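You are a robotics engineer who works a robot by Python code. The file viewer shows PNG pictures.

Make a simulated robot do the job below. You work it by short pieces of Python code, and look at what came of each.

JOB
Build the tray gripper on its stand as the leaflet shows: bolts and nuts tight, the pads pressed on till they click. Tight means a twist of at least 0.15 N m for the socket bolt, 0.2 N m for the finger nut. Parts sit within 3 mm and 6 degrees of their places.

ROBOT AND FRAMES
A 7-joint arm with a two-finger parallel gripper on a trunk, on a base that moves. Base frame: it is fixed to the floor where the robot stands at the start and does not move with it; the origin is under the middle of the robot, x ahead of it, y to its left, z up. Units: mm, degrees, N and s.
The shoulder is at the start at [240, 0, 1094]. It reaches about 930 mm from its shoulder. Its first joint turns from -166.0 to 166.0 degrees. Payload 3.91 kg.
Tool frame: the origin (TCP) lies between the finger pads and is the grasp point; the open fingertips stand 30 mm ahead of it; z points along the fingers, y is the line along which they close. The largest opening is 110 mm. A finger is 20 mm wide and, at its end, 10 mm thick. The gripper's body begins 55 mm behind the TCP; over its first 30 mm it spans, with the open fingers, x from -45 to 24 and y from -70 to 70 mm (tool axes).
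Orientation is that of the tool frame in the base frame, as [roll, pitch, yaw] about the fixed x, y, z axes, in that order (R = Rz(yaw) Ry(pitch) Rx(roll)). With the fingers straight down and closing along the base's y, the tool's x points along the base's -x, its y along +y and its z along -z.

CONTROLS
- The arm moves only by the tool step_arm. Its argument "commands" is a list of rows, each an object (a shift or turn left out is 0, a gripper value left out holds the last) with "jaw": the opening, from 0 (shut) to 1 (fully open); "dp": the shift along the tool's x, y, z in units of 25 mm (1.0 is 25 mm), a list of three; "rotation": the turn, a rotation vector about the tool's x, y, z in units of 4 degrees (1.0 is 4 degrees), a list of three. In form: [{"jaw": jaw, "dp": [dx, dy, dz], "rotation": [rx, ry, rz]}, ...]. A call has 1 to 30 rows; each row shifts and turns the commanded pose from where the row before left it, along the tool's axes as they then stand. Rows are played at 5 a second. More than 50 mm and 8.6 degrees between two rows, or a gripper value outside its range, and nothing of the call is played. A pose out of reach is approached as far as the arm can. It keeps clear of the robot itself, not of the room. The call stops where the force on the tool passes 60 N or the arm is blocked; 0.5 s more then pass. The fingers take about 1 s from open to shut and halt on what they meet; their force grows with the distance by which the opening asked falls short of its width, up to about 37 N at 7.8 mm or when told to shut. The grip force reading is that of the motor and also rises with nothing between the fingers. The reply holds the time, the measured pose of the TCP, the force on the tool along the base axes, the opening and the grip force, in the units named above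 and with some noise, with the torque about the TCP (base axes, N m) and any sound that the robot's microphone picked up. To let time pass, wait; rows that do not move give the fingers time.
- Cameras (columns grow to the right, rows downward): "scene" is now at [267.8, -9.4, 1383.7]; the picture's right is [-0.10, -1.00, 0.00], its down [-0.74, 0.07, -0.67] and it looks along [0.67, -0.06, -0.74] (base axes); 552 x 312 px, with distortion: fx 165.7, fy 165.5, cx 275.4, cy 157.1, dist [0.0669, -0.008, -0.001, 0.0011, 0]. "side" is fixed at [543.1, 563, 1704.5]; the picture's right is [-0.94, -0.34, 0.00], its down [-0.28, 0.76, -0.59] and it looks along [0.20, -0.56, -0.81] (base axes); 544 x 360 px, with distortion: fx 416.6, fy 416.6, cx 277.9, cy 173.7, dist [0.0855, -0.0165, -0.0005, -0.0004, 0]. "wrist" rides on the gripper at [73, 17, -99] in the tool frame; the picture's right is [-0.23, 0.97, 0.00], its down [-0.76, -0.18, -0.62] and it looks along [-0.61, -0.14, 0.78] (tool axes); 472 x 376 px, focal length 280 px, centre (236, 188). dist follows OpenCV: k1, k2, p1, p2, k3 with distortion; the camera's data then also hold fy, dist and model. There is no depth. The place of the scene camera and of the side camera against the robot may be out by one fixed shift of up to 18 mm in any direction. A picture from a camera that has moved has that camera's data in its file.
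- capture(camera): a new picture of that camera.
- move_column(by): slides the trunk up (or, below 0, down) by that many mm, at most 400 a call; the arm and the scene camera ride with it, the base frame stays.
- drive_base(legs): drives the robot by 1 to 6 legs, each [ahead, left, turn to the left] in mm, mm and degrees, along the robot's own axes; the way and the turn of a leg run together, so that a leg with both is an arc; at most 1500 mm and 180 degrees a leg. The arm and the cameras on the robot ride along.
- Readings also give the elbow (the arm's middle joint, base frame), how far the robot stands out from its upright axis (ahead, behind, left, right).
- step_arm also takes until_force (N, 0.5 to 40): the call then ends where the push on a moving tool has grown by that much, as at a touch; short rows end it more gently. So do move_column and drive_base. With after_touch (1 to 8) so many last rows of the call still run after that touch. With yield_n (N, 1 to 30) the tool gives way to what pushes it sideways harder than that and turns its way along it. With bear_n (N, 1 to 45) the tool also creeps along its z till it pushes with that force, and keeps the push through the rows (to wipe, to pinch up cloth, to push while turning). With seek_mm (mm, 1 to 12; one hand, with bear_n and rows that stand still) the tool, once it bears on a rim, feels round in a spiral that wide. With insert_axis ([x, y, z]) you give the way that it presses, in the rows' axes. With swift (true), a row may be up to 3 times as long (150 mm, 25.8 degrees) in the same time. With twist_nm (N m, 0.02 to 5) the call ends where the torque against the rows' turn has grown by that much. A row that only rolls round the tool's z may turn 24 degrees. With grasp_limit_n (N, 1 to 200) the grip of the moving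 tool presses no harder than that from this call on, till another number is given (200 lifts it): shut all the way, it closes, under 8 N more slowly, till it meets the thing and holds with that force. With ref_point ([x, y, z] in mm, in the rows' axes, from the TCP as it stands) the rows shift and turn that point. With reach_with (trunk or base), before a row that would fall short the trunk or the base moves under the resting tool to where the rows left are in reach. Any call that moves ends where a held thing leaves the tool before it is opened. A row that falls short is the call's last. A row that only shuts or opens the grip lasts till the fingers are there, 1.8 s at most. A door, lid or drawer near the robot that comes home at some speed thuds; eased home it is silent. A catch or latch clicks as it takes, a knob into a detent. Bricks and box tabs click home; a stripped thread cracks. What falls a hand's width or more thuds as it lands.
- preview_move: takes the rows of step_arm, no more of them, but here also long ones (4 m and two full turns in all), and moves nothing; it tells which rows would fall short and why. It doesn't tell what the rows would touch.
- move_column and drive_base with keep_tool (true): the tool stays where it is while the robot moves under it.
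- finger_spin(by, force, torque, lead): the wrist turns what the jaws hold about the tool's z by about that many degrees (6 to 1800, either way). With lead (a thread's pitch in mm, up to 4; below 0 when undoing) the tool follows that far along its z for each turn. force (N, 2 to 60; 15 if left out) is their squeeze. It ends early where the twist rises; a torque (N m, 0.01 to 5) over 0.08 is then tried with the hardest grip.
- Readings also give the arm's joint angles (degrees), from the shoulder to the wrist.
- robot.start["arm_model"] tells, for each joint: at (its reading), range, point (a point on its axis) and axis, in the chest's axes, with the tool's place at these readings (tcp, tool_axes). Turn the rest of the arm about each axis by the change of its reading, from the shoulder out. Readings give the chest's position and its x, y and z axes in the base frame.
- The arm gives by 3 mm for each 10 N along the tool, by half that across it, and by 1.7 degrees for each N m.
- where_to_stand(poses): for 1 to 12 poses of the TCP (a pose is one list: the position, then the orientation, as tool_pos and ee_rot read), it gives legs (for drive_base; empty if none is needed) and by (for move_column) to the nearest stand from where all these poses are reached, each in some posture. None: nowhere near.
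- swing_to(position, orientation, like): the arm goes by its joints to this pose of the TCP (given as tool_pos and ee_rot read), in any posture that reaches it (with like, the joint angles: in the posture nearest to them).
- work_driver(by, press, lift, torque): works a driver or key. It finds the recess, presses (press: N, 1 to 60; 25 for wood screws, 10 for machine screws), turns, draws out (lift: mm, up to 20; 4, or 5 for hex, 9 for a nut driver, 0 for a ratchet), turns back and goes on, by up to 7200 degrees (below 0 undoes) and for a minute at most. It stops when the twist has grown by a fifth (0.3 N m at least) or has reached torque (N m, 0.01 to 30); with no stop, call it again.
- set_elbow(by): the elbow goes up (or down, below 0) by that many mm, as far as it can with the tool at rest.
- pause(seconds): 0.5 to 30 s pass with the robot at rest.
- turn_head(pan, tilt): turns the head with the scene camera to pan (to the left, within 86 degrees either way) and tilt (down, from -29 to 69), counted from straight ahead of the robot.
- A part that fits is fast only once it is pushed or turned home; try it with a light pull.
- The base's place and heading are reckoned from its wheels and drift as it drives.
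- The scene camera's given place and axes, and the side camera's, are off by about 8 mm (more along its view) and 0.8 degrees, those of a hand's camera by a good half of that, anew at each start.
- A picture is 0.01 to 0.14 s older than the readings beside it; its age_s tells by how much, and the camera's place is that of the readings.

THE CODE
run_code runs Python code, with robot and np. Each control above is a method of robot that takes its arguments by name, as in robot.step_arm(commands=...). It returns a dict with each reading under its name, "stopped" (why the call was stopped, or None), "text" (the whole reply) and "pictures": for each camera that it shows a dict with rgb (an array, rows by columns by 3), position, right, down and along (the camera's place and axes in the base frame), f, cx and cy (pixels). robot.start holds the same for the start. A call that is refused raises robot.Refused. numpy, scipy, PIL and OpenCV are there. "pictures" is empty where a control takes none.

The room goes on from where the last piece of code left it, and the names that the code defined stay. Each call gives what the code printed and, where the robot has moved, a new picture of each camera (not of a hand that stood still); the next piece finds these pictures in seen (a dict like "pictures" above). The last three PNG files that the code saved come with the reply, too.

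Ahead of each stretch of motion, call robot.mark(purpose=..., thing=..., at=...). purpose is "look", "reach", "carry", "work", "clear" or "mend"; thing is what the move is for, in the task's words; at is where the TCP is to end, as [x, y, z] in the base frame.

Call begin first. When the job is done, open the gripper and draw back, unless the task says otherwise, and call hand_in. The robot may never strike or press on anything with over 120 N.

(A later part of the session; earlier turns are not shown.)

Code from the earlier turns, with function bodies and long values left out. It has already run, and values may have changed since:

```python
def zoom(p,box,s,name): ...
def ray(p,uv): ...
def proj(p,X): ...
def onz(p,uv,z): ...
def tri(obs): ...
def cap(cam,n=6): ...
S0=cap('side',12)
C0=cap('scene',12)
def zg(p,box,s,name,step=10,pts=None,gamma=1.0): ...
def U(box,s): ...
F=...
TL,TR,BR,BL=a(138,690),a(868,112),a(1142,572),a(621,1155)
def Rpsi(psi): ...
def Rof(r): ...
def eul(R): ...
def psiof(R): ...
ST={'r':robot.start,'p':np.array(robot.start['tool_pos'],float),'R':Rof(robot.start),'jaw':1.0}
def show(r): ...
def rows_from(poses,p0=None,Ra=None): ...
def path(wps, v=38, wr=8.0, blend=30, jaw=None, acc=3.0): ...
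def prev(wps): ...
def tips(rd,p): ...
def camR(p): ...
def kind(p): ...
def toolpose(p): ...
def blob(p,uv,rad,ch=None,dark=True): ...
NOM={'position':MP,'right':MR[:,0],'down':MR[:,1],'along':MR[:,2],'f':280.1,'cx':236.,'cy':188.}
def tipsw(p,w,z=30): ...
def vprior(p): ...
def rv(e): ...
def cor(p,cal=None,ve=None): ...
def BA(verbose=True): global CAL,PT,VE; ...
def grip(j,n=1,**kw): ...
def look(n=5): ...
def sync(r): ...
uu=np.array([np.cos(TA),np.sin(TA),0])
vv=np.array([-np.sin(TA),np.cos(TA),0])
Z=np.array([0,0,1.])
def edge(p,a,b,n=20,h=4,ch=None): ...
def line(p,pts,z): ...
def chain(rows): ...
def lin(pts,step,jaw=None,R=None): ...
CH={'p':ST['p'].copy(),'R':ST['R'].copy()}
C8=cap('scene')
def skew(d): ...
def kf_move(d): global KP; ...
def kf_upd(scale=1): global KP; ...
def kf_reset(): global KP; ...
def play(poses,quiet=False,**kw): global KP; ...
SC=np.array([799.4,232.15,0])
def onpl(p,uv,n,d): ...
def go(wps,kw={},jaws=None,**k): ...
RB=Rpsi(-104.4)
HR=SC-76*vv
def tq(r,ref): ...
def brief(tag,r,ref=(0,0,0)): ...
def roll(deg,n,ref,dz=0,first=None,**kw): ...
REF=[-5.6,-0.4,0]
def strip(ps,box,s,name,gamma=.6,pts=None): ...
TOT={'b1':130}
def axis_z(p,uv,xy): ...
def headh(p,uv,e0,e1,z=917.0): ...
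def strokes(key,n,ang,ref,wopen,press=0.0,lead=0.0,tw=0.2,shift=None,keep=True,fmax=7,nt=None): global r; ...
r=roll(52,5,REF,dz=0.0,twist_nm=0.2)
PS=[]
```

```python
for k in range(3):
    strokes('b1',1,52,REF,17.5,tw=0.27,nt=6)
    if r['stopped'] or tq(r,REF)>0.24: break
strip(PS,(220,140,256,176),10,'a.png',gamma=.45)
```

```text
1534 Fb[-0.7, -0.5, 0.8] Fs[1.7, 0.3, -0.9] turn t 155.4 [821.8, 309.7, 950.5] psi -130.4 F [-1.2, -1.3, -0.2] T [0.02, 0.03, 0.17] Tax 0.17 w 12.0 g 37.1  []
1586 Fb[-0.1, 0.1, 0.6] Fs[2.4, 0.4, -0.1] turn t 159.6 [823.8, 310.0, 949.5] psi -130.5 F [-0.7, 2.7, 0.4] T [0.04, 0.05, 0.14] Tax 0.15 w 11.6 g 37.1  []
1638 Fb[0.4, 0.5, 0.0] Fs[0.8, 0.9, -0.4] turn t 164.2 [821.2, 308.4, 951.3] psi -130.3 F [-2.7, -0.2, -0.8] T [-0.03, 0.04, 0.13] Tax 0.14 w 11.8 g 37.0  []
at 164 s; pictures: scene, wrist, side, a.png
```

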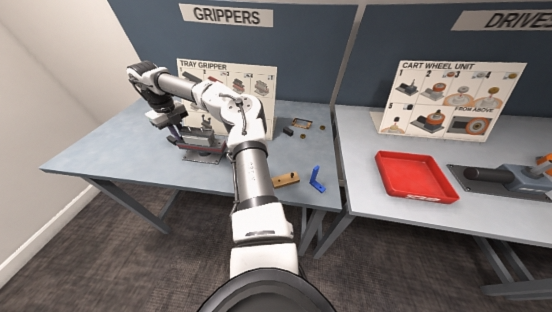

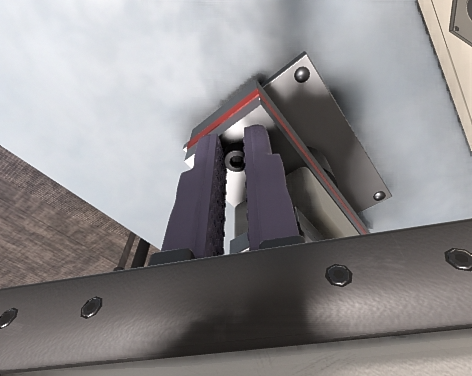

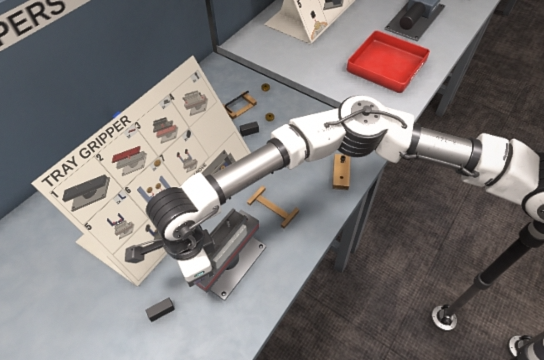

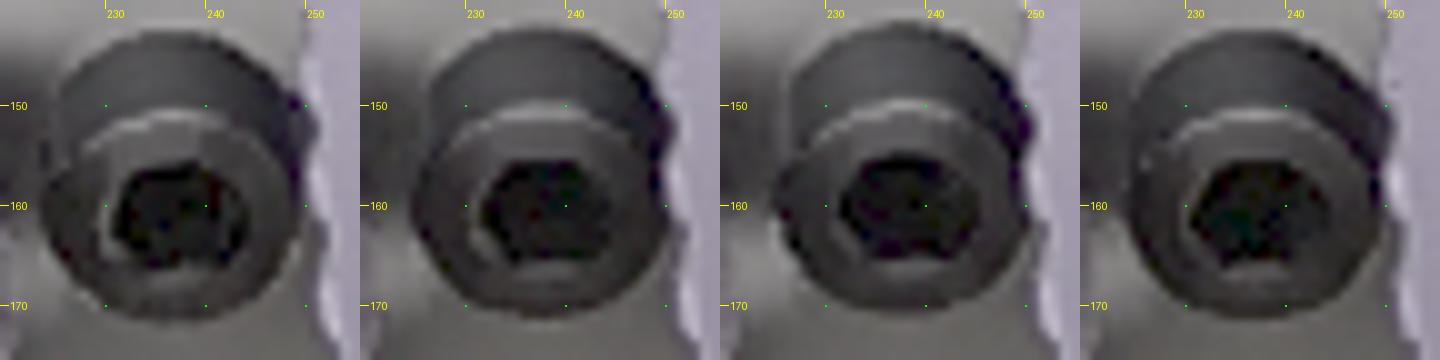

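```python
for k in range(3):
    r=robot.pause(seconds=0.5);brief('p',r,REF)
sync(r)
Wc=look();Sc=cap('side');Cc=cap('scene')
sc=cor(S0);cc=cor(C0);a=U((0,30),4.5);b=U((130,20),5)
def uv_(X): return np.array([X@uu,X@vv,X[2]])
print('wall',uv_(onz(sc,a(960,100),847.5)),uv_(onz(sc,a(0,850),847.5)),uv_(onz(cc,b(1000,412),847.5)),uv_(onz(cc,b(130,337),847.5)),'front',uv_(onz(cc,b(1057,945),847.5)),uv_(onz(cc,b(0,795),847.5)))
print('leaf',uv_(tri([(sc,TL),(cor(C8),U((160,50),8)(133,64))])[0]),uv_(tri([(sc,TR),(cor(C8),U((160,50),8)(937,134))])[0]),uv_(onz(sc,BL,850)),uv_(PT['leaf_BR']),uv_(onz(sc,a(340,953),849)))
for z in (860,937): X=onz(sc,a(527,382),z);print('blue',X,uv_(X))
for k in ['keybend','keyend','nut1','nut2','pad1','pad2']: print(k,PT[k],uv_(PT[k]))
zg(S0,(100,100,135,130),25,'a.png',5)
```

```text
p t 164.7 [821.3, 308.4, 951.3] psi -130.5 F [-3.3, -0.2, -0.5] T [0.03, 0.01, 0.08] Tax 0.09 w 11.8 g 37.0  ['mean force: [-2.82, -0.35, 0.41]']
p t 165.2 [821.3, 308.4, 951.3] psi -130.5 F [-2.0, 0.2, 0.3] T [-0.04, 0.05, 0.05] Tax 0.06 w 11.8 g 36.7  ['mean force: [-3.08, 0.2, 0.42]']
p t 165.7 [821.3, 308.4, 951.3] psi -130.6 F [-3.7, 0.5, -0.4] T [-0.06, 0.03, 0.08] Tax 0.10 w 11.8 g 37.0  ['mean force: [-2.77, -0.3, 0.65]']
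wall [1214.16 -125.07  847.5 ] [1220.33  635.48  847.5 ] [1241.04 -132.34  847.5 ] [1215.95  973.93  847.5 ] front [ 547.1  -125.52  847.5 ] [549.07 632.62 847.5 ]
leaf [ 983.07  580.66 1115.7 ] [ 988.97  160.04 1115.66] [834.06 577.16 850.  ] [841.99 156.75 851.21] [1028.76  580.01  849.  ]
blue [1269.08  -62.46  860.  ] [1244.74  255.11  860.  ]
blue [1203.83   -5.58  937.  ] [1167.4   293.97  937.  ]
keybend [ 992.65 -191.69  869.3 ] [1009.14   61.2   869.3 ]
keyend [ 957.39 -272.47  866.13] [995.07 -25.82 866.13]
nut1 [ 864.3  -204.81  861.66] [888.08  16.56 861.66]
nut2 [ 920.03 -315.42  861.66] [969.57 -76.71 861.66]
pad1 [ 898.52 -137.9   872.81] [904.59  89.88 872.81]
pad2 [877.34 380.5  871.62] [755.15 586.73 871.62]
at 166 s; pictures: scene, wrist, side, a.png
```

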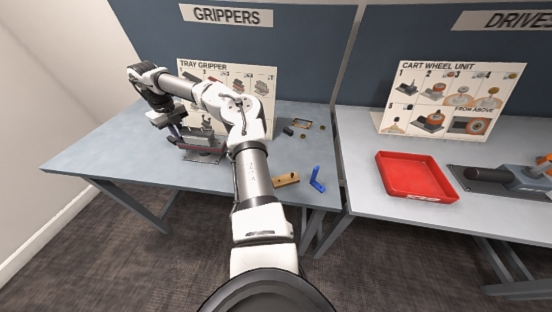

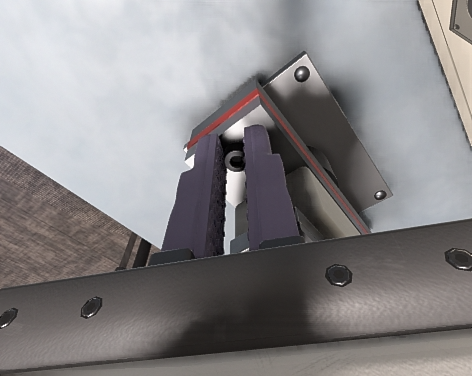

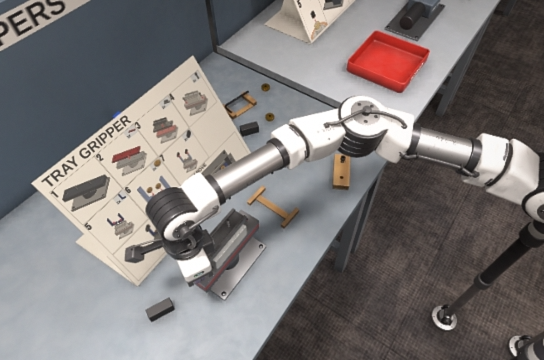

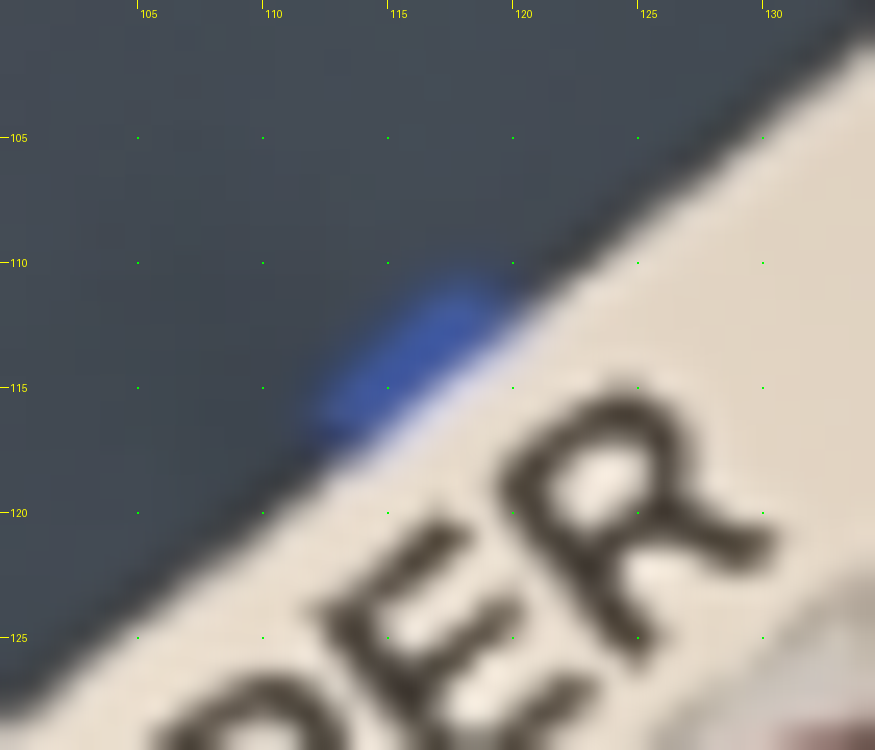

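```python
robot.mark(purpose='clear',thing='socket bolt',at=(ST['p']+50*Z).tolist())
r=grip(17.5/110);kf_reset();WB1=look()
B2=PT['bolt2'].copy();tgt=B2-6*vv;tgt[2]=905
robot.mark(purpose='reach',thing='socket bolt',at=tgt.tolist())
p=CH['p']
r=go([(p+14*Z,Rpsi(-126)),(p+12*vv+45*Z-10*uu,Rpsi(-115)),(p+5*vv+75*Z-55*uu,RB),(tgt+75*Z+25*vv,RB),(tgt+26*Z,RB)],v=36,blend=14,jaws=[(0.5,0.25)],acc=4)
W18=look();c18=cor(W18)
zg(W18,(150,50,330,230),6,'a.png',10,proj(c18,[PT[k] for k in ['bolt2','fing_top','fing_h','wood_c1','wood_c2','fing_b1','fing_b2']]))
```

```text
t 166.4 pos [821.7, 308.2, 951.2] rot [179.9, 0.1, 49.2] psi -130.8 F [0.4, -0.1, 0.0] T [0.03, -0.03, -0.03] w 17.6 g 0.0 stopped None
  j [1.5, 99.5, -96.1, 59.0, -78.8, 89.8, 7.7] elbow [595.4, 28.8, 1150.5] chest [139.3, 0.2, 1093.8]
  > mean force: [-1.19, 0.15, 0.28]
  > joints allow a turn about the tool's z of: [170.0, -180.0]
t 171.1 pos [630.8, -118.7, 926.1] rot [179.8, -0.2, 75.8] psi -104.2 F [-0.7, -0.1, -0.1] T [-0.01, 0.01, -0.01] w 27.8 g 0.1 stopped None
  j [78.5, 96.1, -87.4, 122.6, -83.4, 88.6, -31.6] elbow [347.9, -343.8, 1133.7] chest [139.3, 0.2, 1094.1]
  > joints allow a turn about the tool's z of: [200.0, -140.0]
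  pose [ 630.52 -117.59  926.29] err [ 3.73  0.06 -4.71] [ 0.17 -0.21  0.14] vs chain [ 3.73  0.06 -4.71] [ 0.17 -0.21  0.14]
at 171 s; pictures: scene, wrist, side, a.png
```

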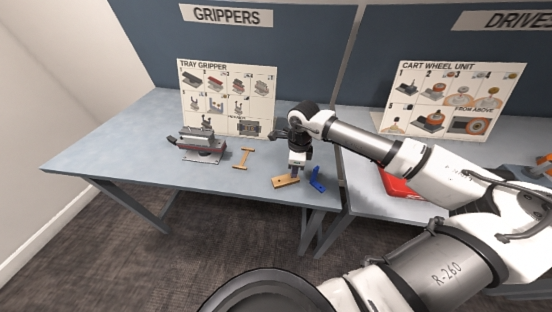

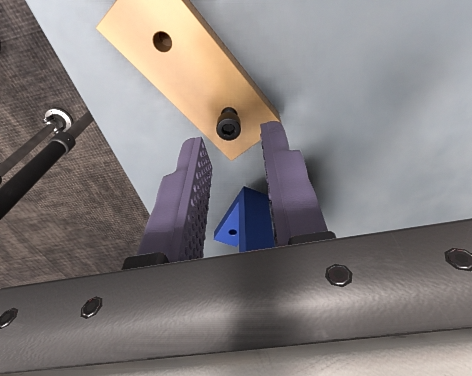

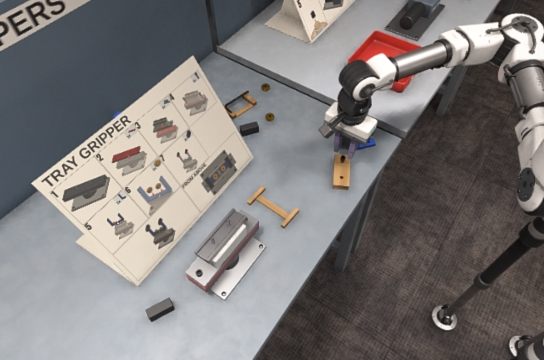

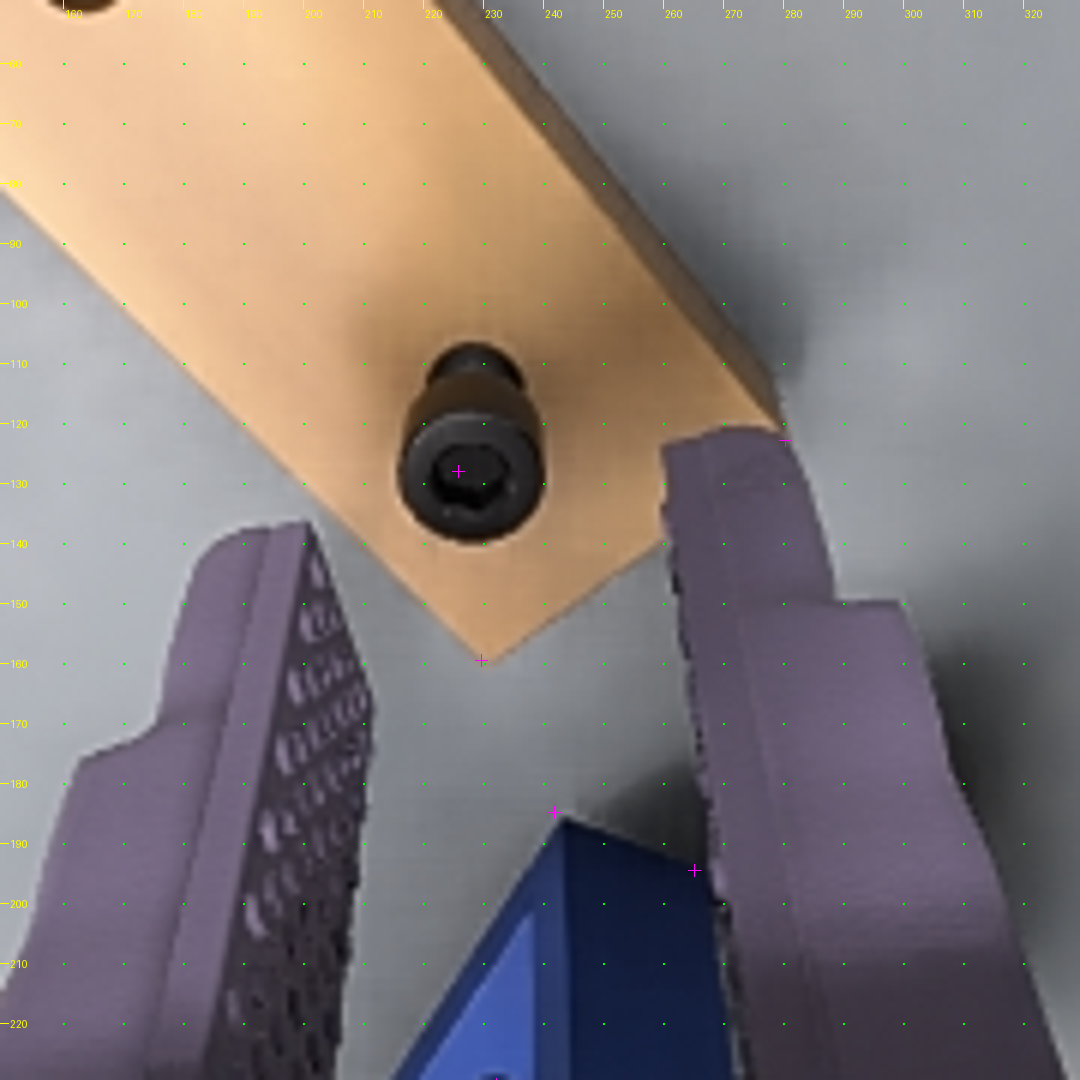

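```python
a=U((150,50),6)
F['bolt2'].append((W18,a(471,476)));F['wood_c1'].append((W18,a(487,666)));F['fing_b1'].append((W18,a(563,815)));F['fing_h'].append((W18,blob(W18,(232.5,232),7,2)))
BA(['bolt','fing']);N=cor(NOM);c18=cor(W18)
B2=onz(c18,a(471,476),883);print(B2,c18['tcp'])
tgt=B2-6*vv;tgt[2]=905.5
CH['p']=(CH['p']+c18['tcp'])/2
r=go([(tgt+10*Z,RB),(tgt,RB)],v=8,blend=4,jaw=0.21)
W19=look();c19=cor(W19)
zg(W19,(180,90,300,190),10,'a.png',10,proj(N,[[x,0,22] for x in (-10,-5,0,5,10)]))
```

```text
{'wrist': array([ 0.48, -2.49,  6.7 , -0.32,  0.09,  0.02]), 'side': array([-6.33, -2.04, -7.66,  0.17, -0.43, -0.04]), 'scene': array([-0.62,  1.84, 11.58, -0.16,  0.77, -0.41])} 33.07558535791357 [0.37 0.37 0.48 0.13 0.11 0.11]
 view [ 0.14 -0.16  0.87 -0.03 -0.05  0.08] [ 0.35 -0.09  0.89 -0.02 -0.07  0.06]
 view [ 0.16 -0.62  0.06  0.04 -0.01  0.04] [ 0.14 -0.74  0.13  0.02 -0.    0.03]
 view [-0.41 -0.07  0.58  0.03  0.05  0.05] [-0.27 -0.12  0.64  0.01  0.02  0.08]
 view [-0.36  0.09  0.43 -0.05  0.01  0.11] [-0.3   0.05  0.44 -0.04 -0.01  0.07]
fing_h [ 581.2 -209.7  856.6] [0.3, 0.2, 0.1, 0.2]
fing_top [ 610.1 -186.   937.2] [0.2, 0.6, 0.3, 0.2]
bolt1 [617.4 -62.2 883.5] [0.4, 0.2, 0.5, 0.2]
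bolt2 [ 628.8 -112.1  883.5] [0.3, 0.2, 0.3, 0.3, 0.3]
fing_b1 [ 607.7 -175.3  847.9] [0.0, 0.1, 0.1]
fing_b2 [ 619.4 -193.3  847.1] [0.0, 0.1]
[ 628.84 -112.34  883.  ] [ 630.3  -117.29  926.14]
t 172.2 pos [625.6, -118.7, 908.8] rot [179.8, 0.2, 75.8] psi -104.2 F [-0.4, -1.2, 0.1] T [-0.02, 0.01, -0.01] w 22.9 g 0.1 stopped None
  j [78.7, 95.2, -89.7, 123.2, -85.7, 87.6, -31.3] elbow [341.6, -343.6, 1125.9] chest [139.3, 0.2, 1094.1]
  > joints allow a turn about the tool's z of: [200.0, -140.0]
  pose [ 626.41 -118.46  909.04] err [-0.94 -0.31  3.54] [-0.29 -0.08  0.16] vs chain [-0.94 -0.31  3.54] [-0.29 -0.08  0.16]
at 172 s; pictures: scene, wrist, side, a.png
```

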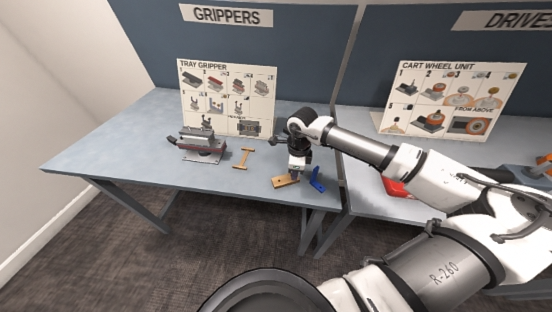

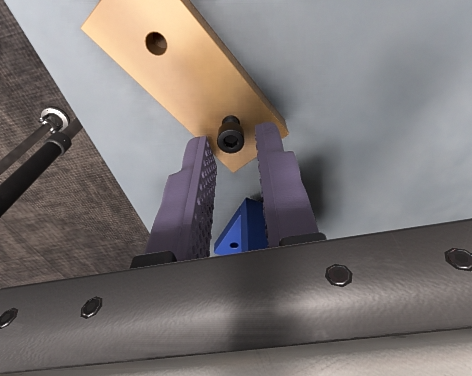

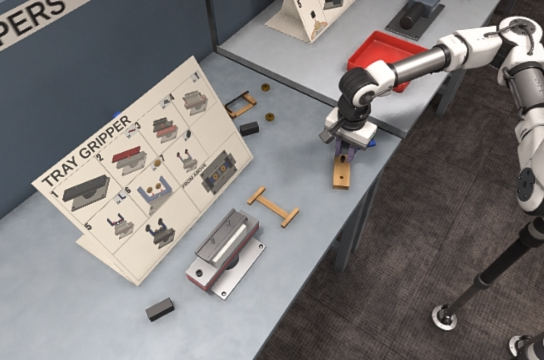

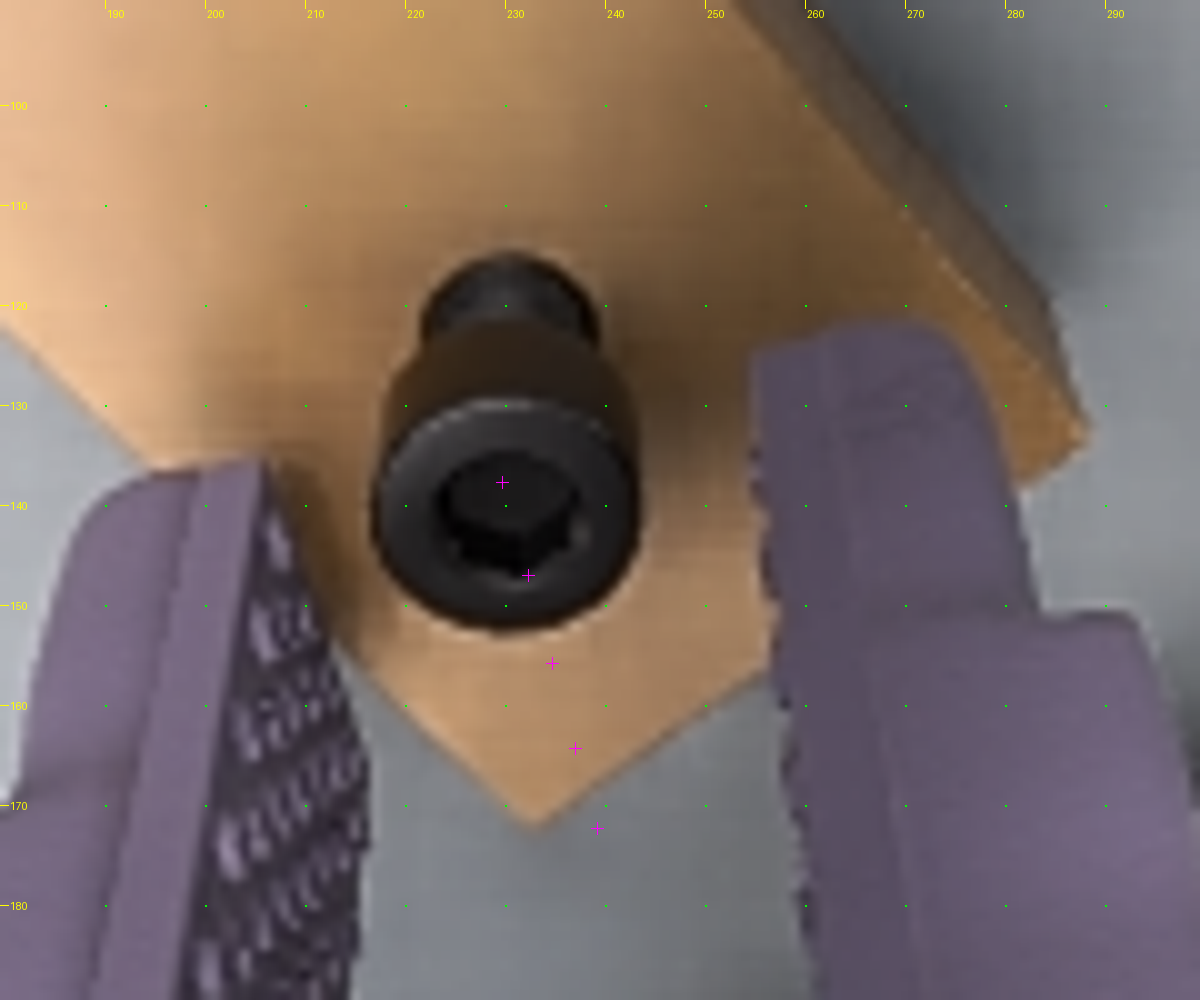

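```python
def rel(d,n=1,jaw=None,hold=0,**kw):
    dd=ST['R'].T@np.array(d,float)/25/n
    rows=[{'dp':dd.tolist()} for i in range(n)]+[{}]*hold+([] if jaw is None else [{'jaw':jaw}])
    r=robot.step_arm(commands=rows,**kw);chain(rows);sync(r);brief('rel',r);print('  cam',ST['cam'],'chain',CH['p'])
    if r['stopped']: kf_reset()
    return r
print(onz(N,(230.2,141),25.5))
r=rel([0,0,-3.2],1,0,hold=1)
W20=look();kf_upd()
tgt=HR-(6+23)*vv+981*Z
robot.mark(purpose='carry',thing='socket bolt',at=(HR-6*vv+950*Z).tolist())
p=CH['p']
r=go([(p+45*Z,RB),(p+[15,45,85],RB),(tgt-25*vv-15*uu+10*Z,RB),(tgt,RB)],v=28,blend=15,acc=5)
W21=look();S21=cap('side');C21=cap('scene');c21=cor(W21)
zg(W21,(150,20,310,180),7,'a.png',10,np.r_[proj(N,[[x,0,22] for x in (0,5,10)]),proj(c21,HR+917*Z)],gamma=.7)
zg(W20,(180,90,300,190),8,'b.png',10,gamma=.7);zg(C21,(190,110,260,170),12,'c.png')
```

```text
[ 6.45 -0.73 25.5 ]
rel t 173.4 [627.4, -118.1, 904.6] psi -104.2 F [0.7, 0.2, -0.1] T [-0.01, 0.01, 0.04] Tax 0.04 w 11.2 g 37.0  ['mean force: [-0.11, -0.05, -0.07]']
  cam [ 627.66 -117.94  904.48] chain [ 627.04 -118.31  903.9 ]
t 177.3 pos [772.2, 129.7, 980.6] rot [-179.9, 0.3, 75.8] psi -104.2 F [-0.1, 0.1, -1.0] T [-0.02, -0.01, 0.02] w 11.2 g 37.1 stopped None
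  j [32.4, 102.7, -89.2, 90.6, -77.3, 90.9, -17.4] elbow [555.3, -157.6, 1174.7] chest [139.3, 0.2, 1094.1]
  > joints allow a turn about the tool's z of: [190.0, -150.0]
  pose [773.02 129.45 980.91] err [-0.26 -1.   -0.09] [-0.27  0.17  0.14] vs chain [-0.26 -1.   -0.09] [-0.27  0.17  0.14]
at 177 s; pictures: scene, wrist, side, a.png, b.png, c.png
```

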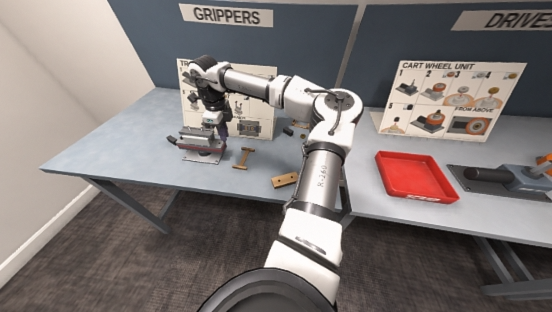

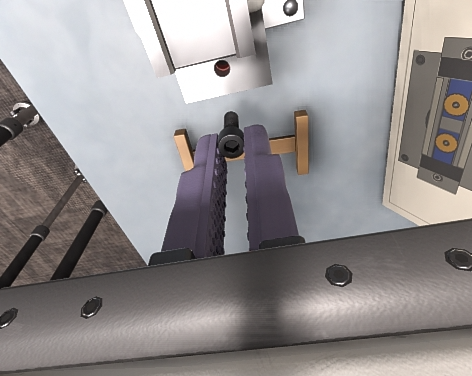

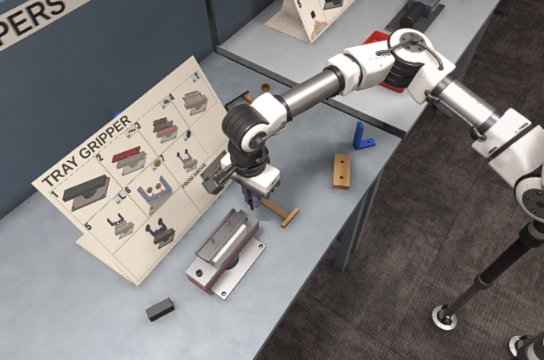

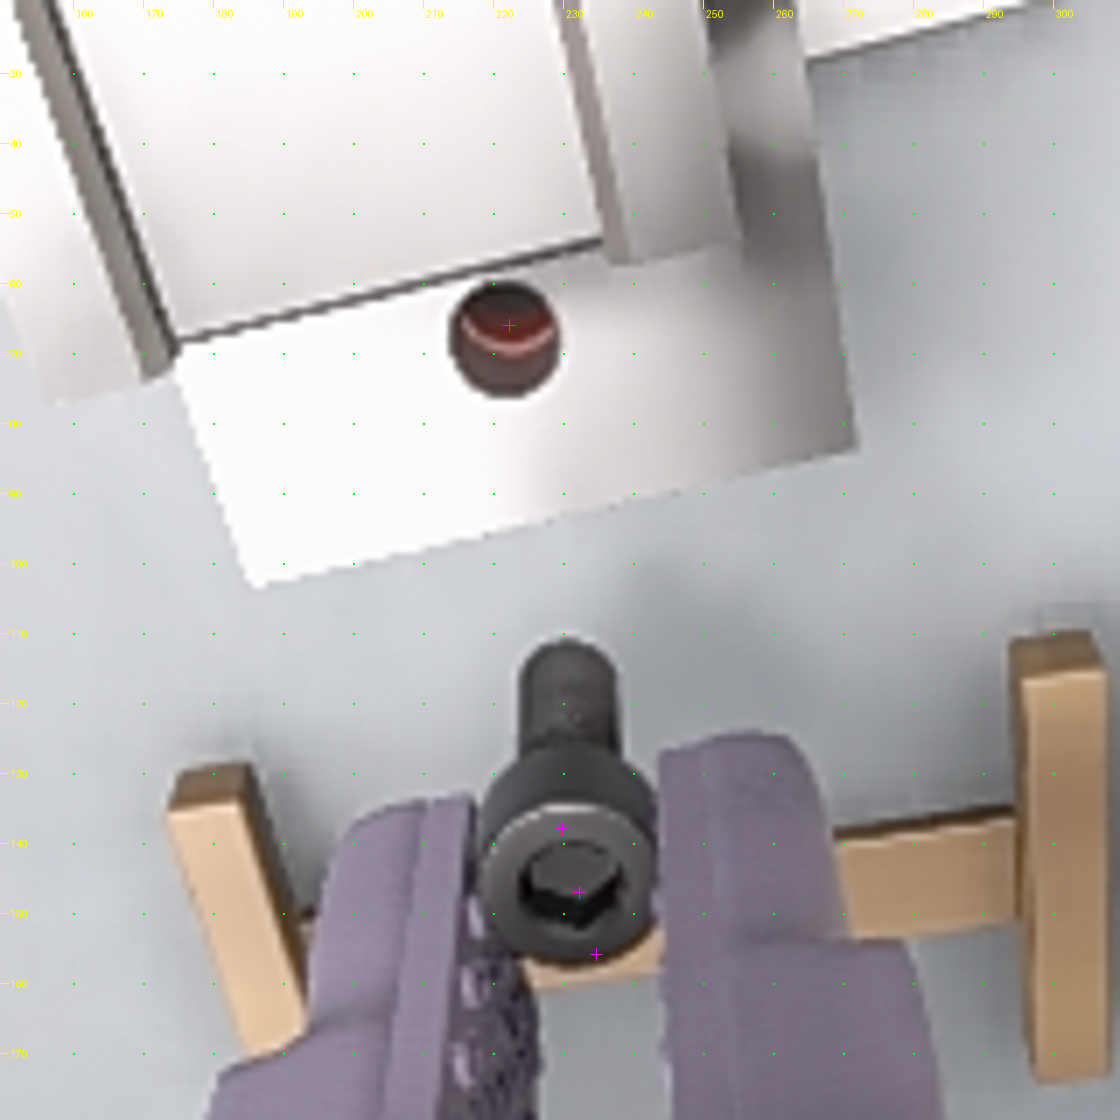

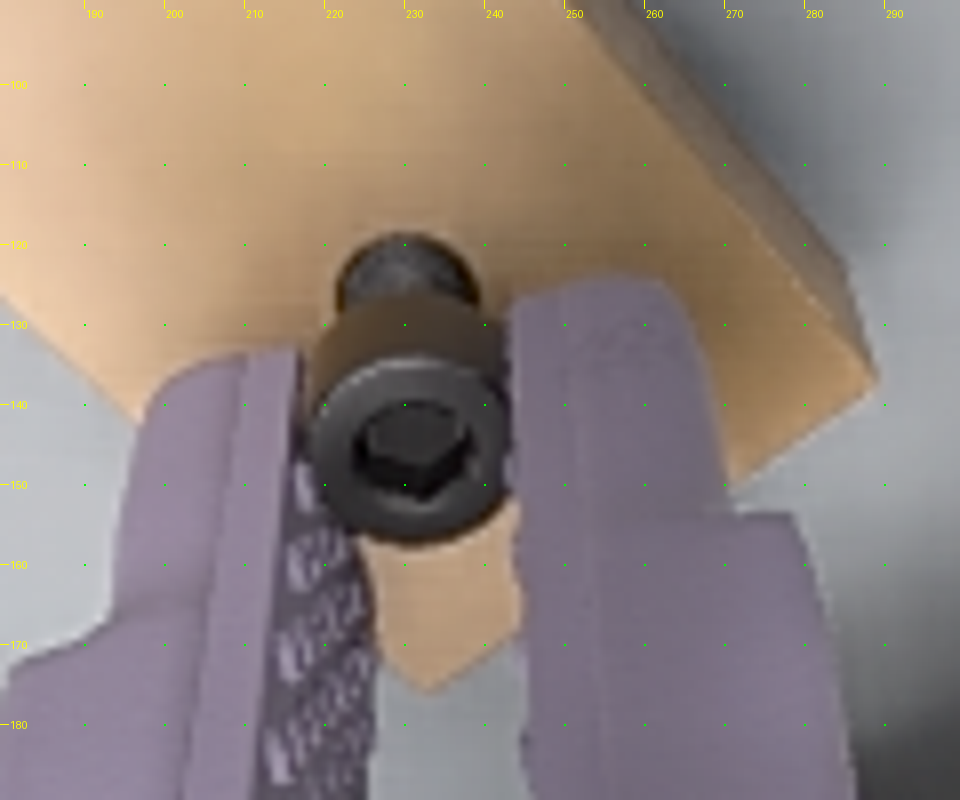

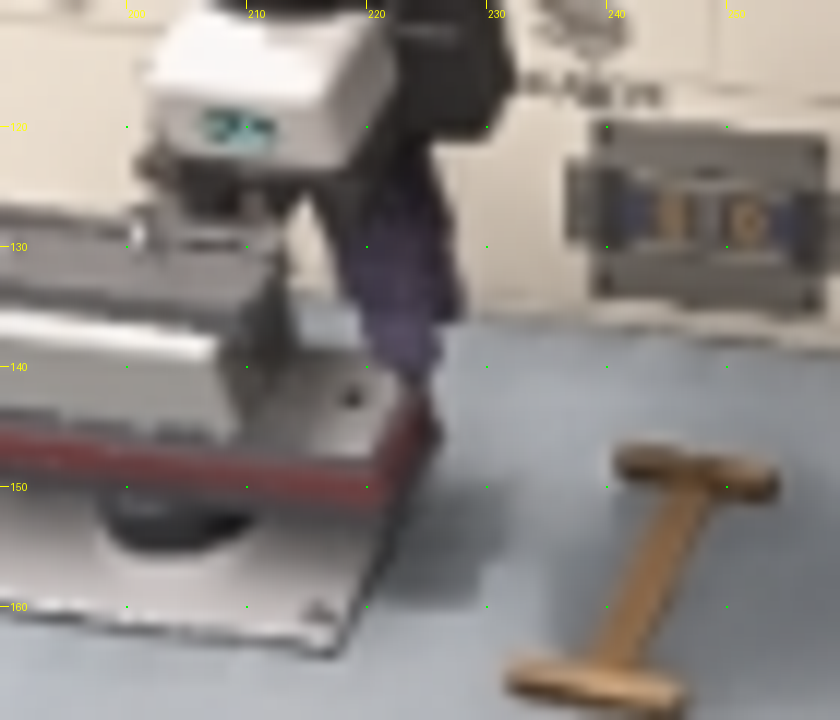

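```python
a=U((150,20),7)
for z in (62,63.5,65):
    A,B=onz(N,a(252,589),z),onz(N,a(860,448),z);print(z,np.linalg.norm(A-B),onz(N,a(504.5,340),z),(A+B)/2)
zf=63.3
hole=onz(N,a(504.5,340),zf);rf1=onz(N,a(175,341),zf-46.8);rf2=onz(N,a(604,238),zf-46.8);rw=onz(N,a(742,243),zf-50.6)
head=onz(N,a(570,884),21.2);tip=onz(N,a(567,686),53.2)
print(hole,rf1,rf2,rw,head,tip)
BX=np.array([6.2,-0.7]);c21=cor(W21)
HRm=c21['tcp']+c21['tR']@hole;RF=[c21['tcp']+c21['tR']@q for q in (rf1,rf2,rw)];print(HRm,HR)
tgt=HRm-BX[0]*vv-BX[1]*uu;tgt[2]=976
r=go([(tgt+2*Z,RB),(tgt,RB)],v=6,blend=3)
W22=look();c22=cor(W22)
zg(W22,(150,20,310,180),7,'a.png',10,proj(c22,RF),gamma=1)
```

```text
62 49.879429350762194 [29.88 -0.24 62.  ] [15.85 -0.28 62.  ]
63.5 50.363666569359445 [29.49 -0.41 63.5 ] [15.32 -0.45 63.5 ]
65 50.84790378795672 [29.1  -0.57 65.  ] [14.79 -0.61 65.  ]
[29.54 -0.39 63.3 ] [ 45.7  -12.32  16.5 ] [45.52 11.01 16.5 ] [44.62 17.85 12.7 ] [ 6.26 -0.36 21.2 ] [ 5.73 -1.15 53.2 ]
[779.74 157.88 917.46] [780.5  158.54   0.  ]
t 179.0 pos [778.9, 152.9, 975.9] rot [-179.9, 0.3, 75.8] psi -104.2 F [0.0, -0.2, -0.3] T [0.02, -0.03, -0.04] w 11.2 g 37.3 stopped None
  j [28.9, 102.3, -90.0, 88.0, -77.6, 90.7, -16.6] elbow [564.4, -137.8, 1171.9] chest [139.3, 0.2, 1094.1]
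  > joints allow a turn about the tool's z of: [190.0, -150.0]
  pose [779.18 152.22 976.16] err [0.3  0.52 0.16] [-0.28  0.16  0.09] vs chain [0.3  0.52 0.16] [-0.28  0.16  0.09]
at 179 s; pictures: scene, wrist, side, a.png
```

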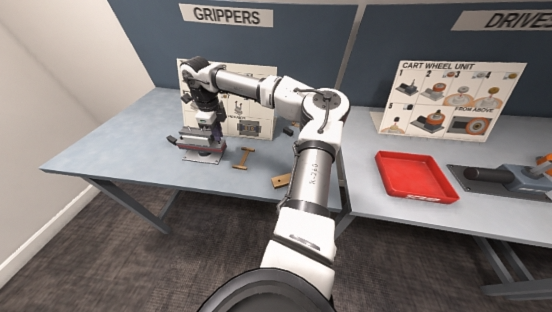

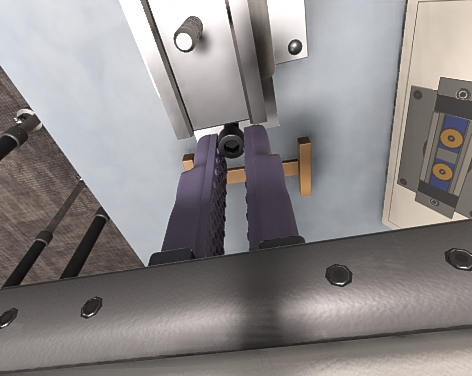

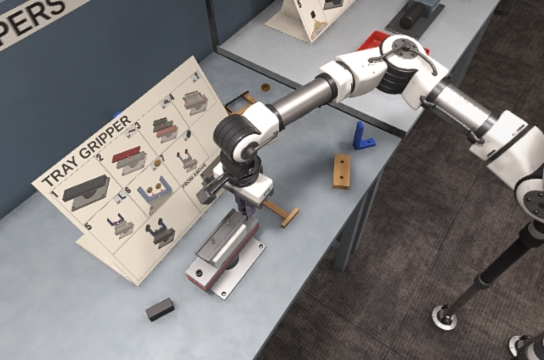

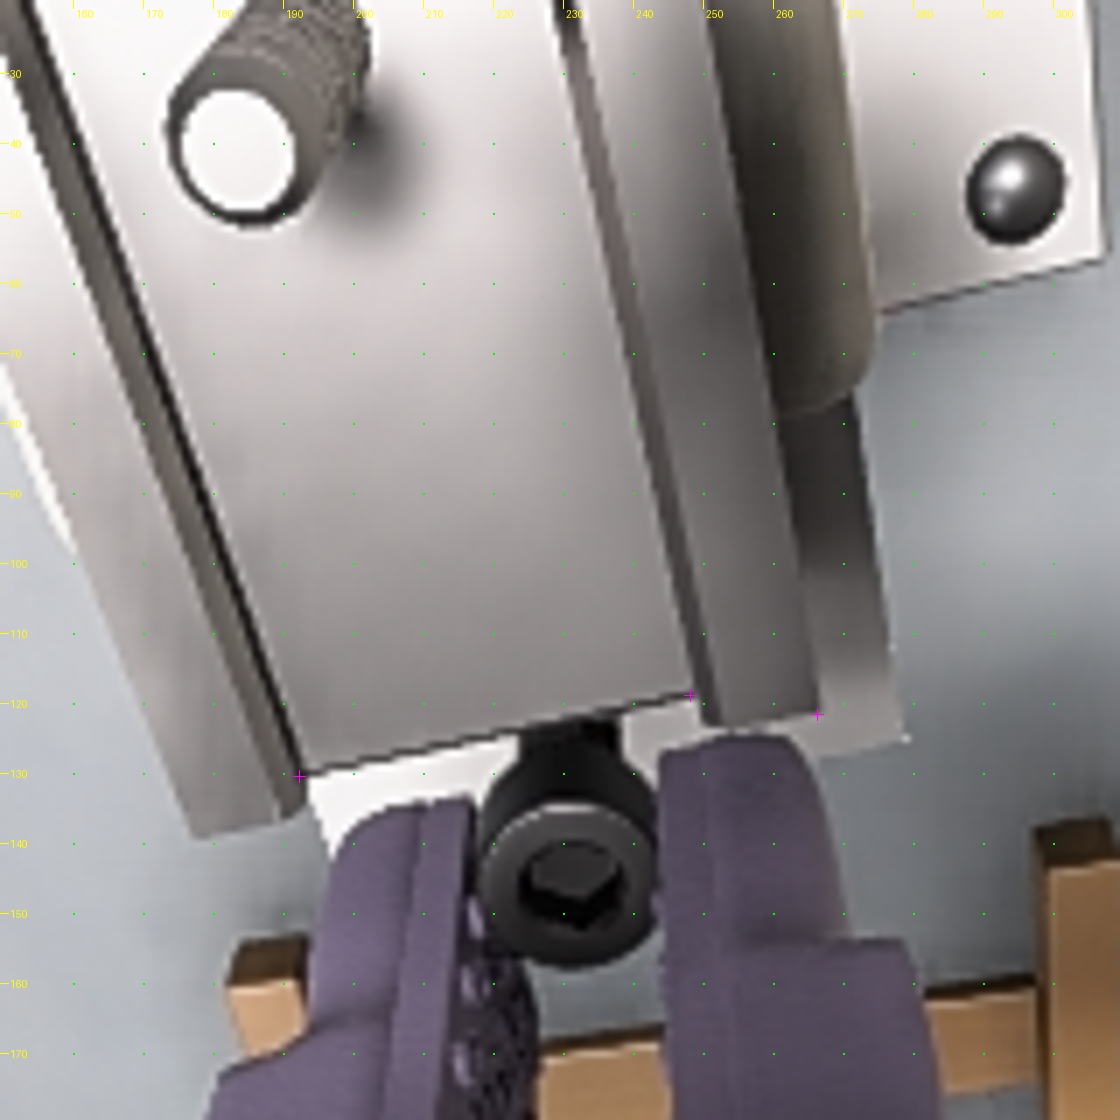

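```python
STUD_R=onz(c22,a(237,150),984.5);print(STUD_R,uv_(STUD_R-SC))
sync(r);p=ST['p']+0.3*uu
r=play(lin([p-3*Z,p-30*Z],2.0),until_force=4)
W23=look();C23=cap('scene')
zg(C23,(190,110,260,170),12,'c.png')
```

```text
[792.67 208.18 984.5 ] [ -0.56 -24.89 984.5 ]
t 182.9 pos [778.6, 151.5, 951.9] rot [-179.9, 0.2, 75.8] psi -104.2 F [0.3, 0.1, -0.7] T [-0.02, -0.06, -0.02] w 11.2 g 37.1 stopped stopped in row 16: the force on the tool changed by as much as was asked; the commanded pose now lies on the row's line, as far along as the tool got
  j [29.0, 100.6, -91.8, 88.8, -79.4, 88.7, -16.2] elbow [565.9, -138.8, 1156.9] chest [139.3, 0.2, 1094.1]
  > joints allow a turn about the tool's z of: [190.0, -150.0]
  > stopped in row 16: the force on the tool changed by as much as was asked; the commanded pose now lies on the row's line, as far along as the tool got
  pose [779.32 151.15 950.83] err [-0.16 -1.    4.67] [ 0.07 -0.02  0.01] vs chain [ 0.02 -0.73  4.88] [-0.18  0.12  0.09]
at 183 s; pictures: scene, wrist, side, c.png
```

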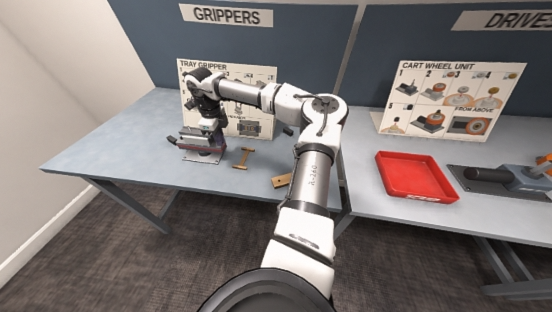

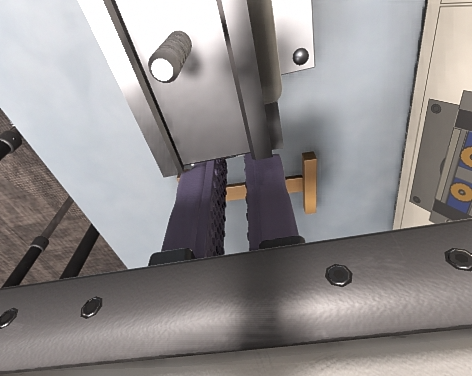

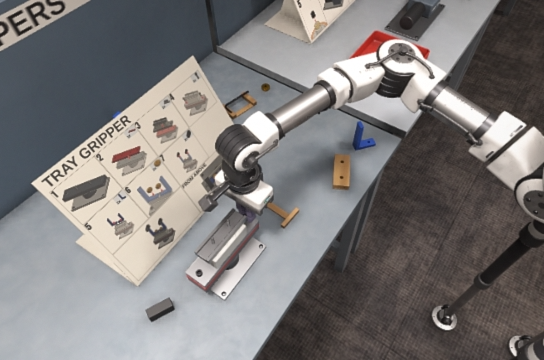

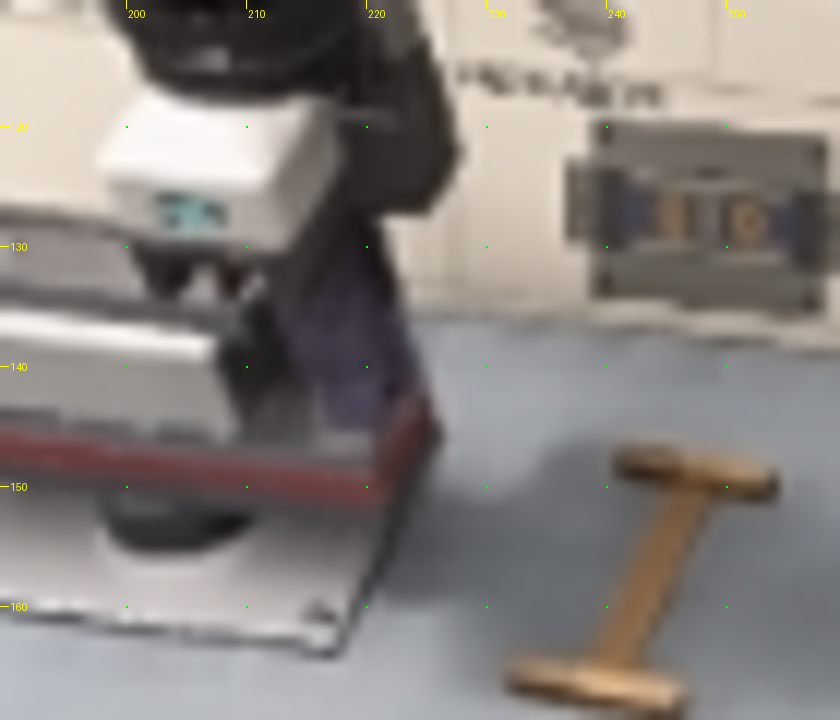

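```python
REF2=[6.1,-0.4,0]
robot.mark(purpose='work',thing='socket bolt',at=ST['p'].tolist())
r=roll(28,3,REF2,dz=0.3,first=[{'dp':[0,0,0.8/25]}],twist_nm=0.15);brief('turn',r,REF2);sync(r);TOT['b2']=28
PS=[]
if not r['stopped'] and np.linalg.norm(r['contact_force'])<8:
    strokes('b2',6,56,REF2,17.5,press=0.3,lead=1.0,tw=0.15)
for p in PS: print(cor(p)['tcp'],end=' ')
strip(PS,(170,110,290,210),3,'a.png',gamma=.8)
```

```text
turn t 184.1 [775.0, 153.4, 951.2] psi -132.3 F [-0.4, -0.5, 4.9] T [0.0, 0.02, 0.0] Tax -0.00 w 11.2 g 37.0  []
84 Fb[-1.0, -2.1, 2.7] Fs[3.1, 0.0, 2.4] turn t 189.0 [776.0, 153.4, 950.1] psi -131.8 F [0.7, 0.6, 1.0] T [0.0, 0.01, -0.07] Tax -0.07 w 11.6 g 37.1 stopped in row 4: the torque grew by the amount asked; the commanded pose is now the measured one []
[780.47 151.3  950.06]
at 189 s; pictures: scene, wrist, side, a.png
```

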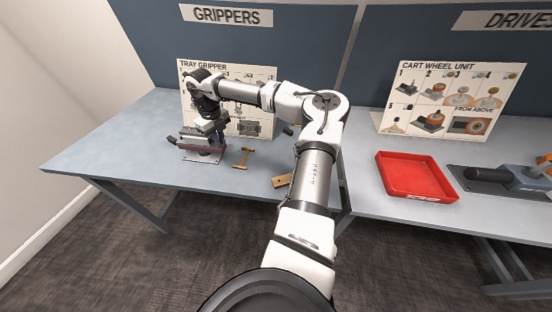

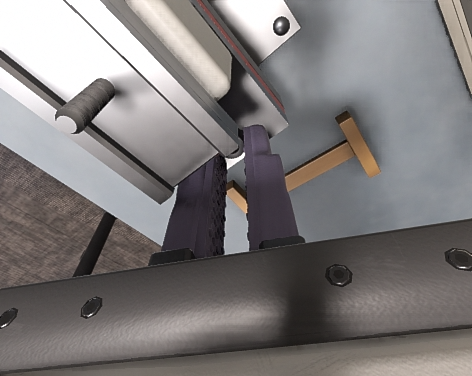

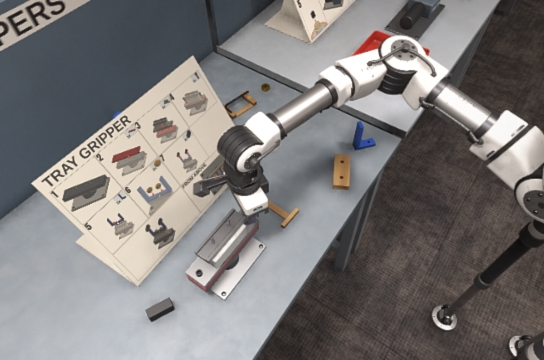

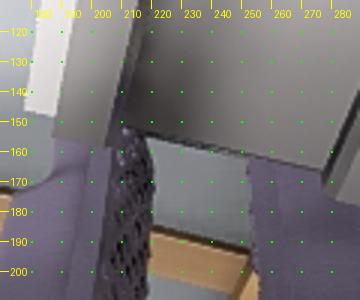

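```python
W24=look();c24=cor(W24)
zg(W24,(130,110,290,230),7,'a.png',10,proj(c24,RF),gamma=.8)
zg(PS[0],(160,110,320,230),7,'b.png',10,proj(cor(PS[0]),RF),gamma=.8)
for c_,wd in ((c24,12),(cor(PS[0]),17.6)):
    print(c_['tcp'],[((c_['tcp']+c_['tR']@[10,sy*(wd/2+14),-15]-HRm)@vv).round(1) for sy in(-1,1)], c_['tR'].T@(HRm-c_['tcp']))
```

```text
[776.36 153.31 949.19] [np.float64(12.8), np.float64(-5.7)] [ 5.58 -0.46 31.75]
[780.47 151.3  950.06] [np.float64(-8.0), np.float64(13.3)] [ 6.55  0.79 32.61]
at 189 s; pictures: a.png, b.png
```

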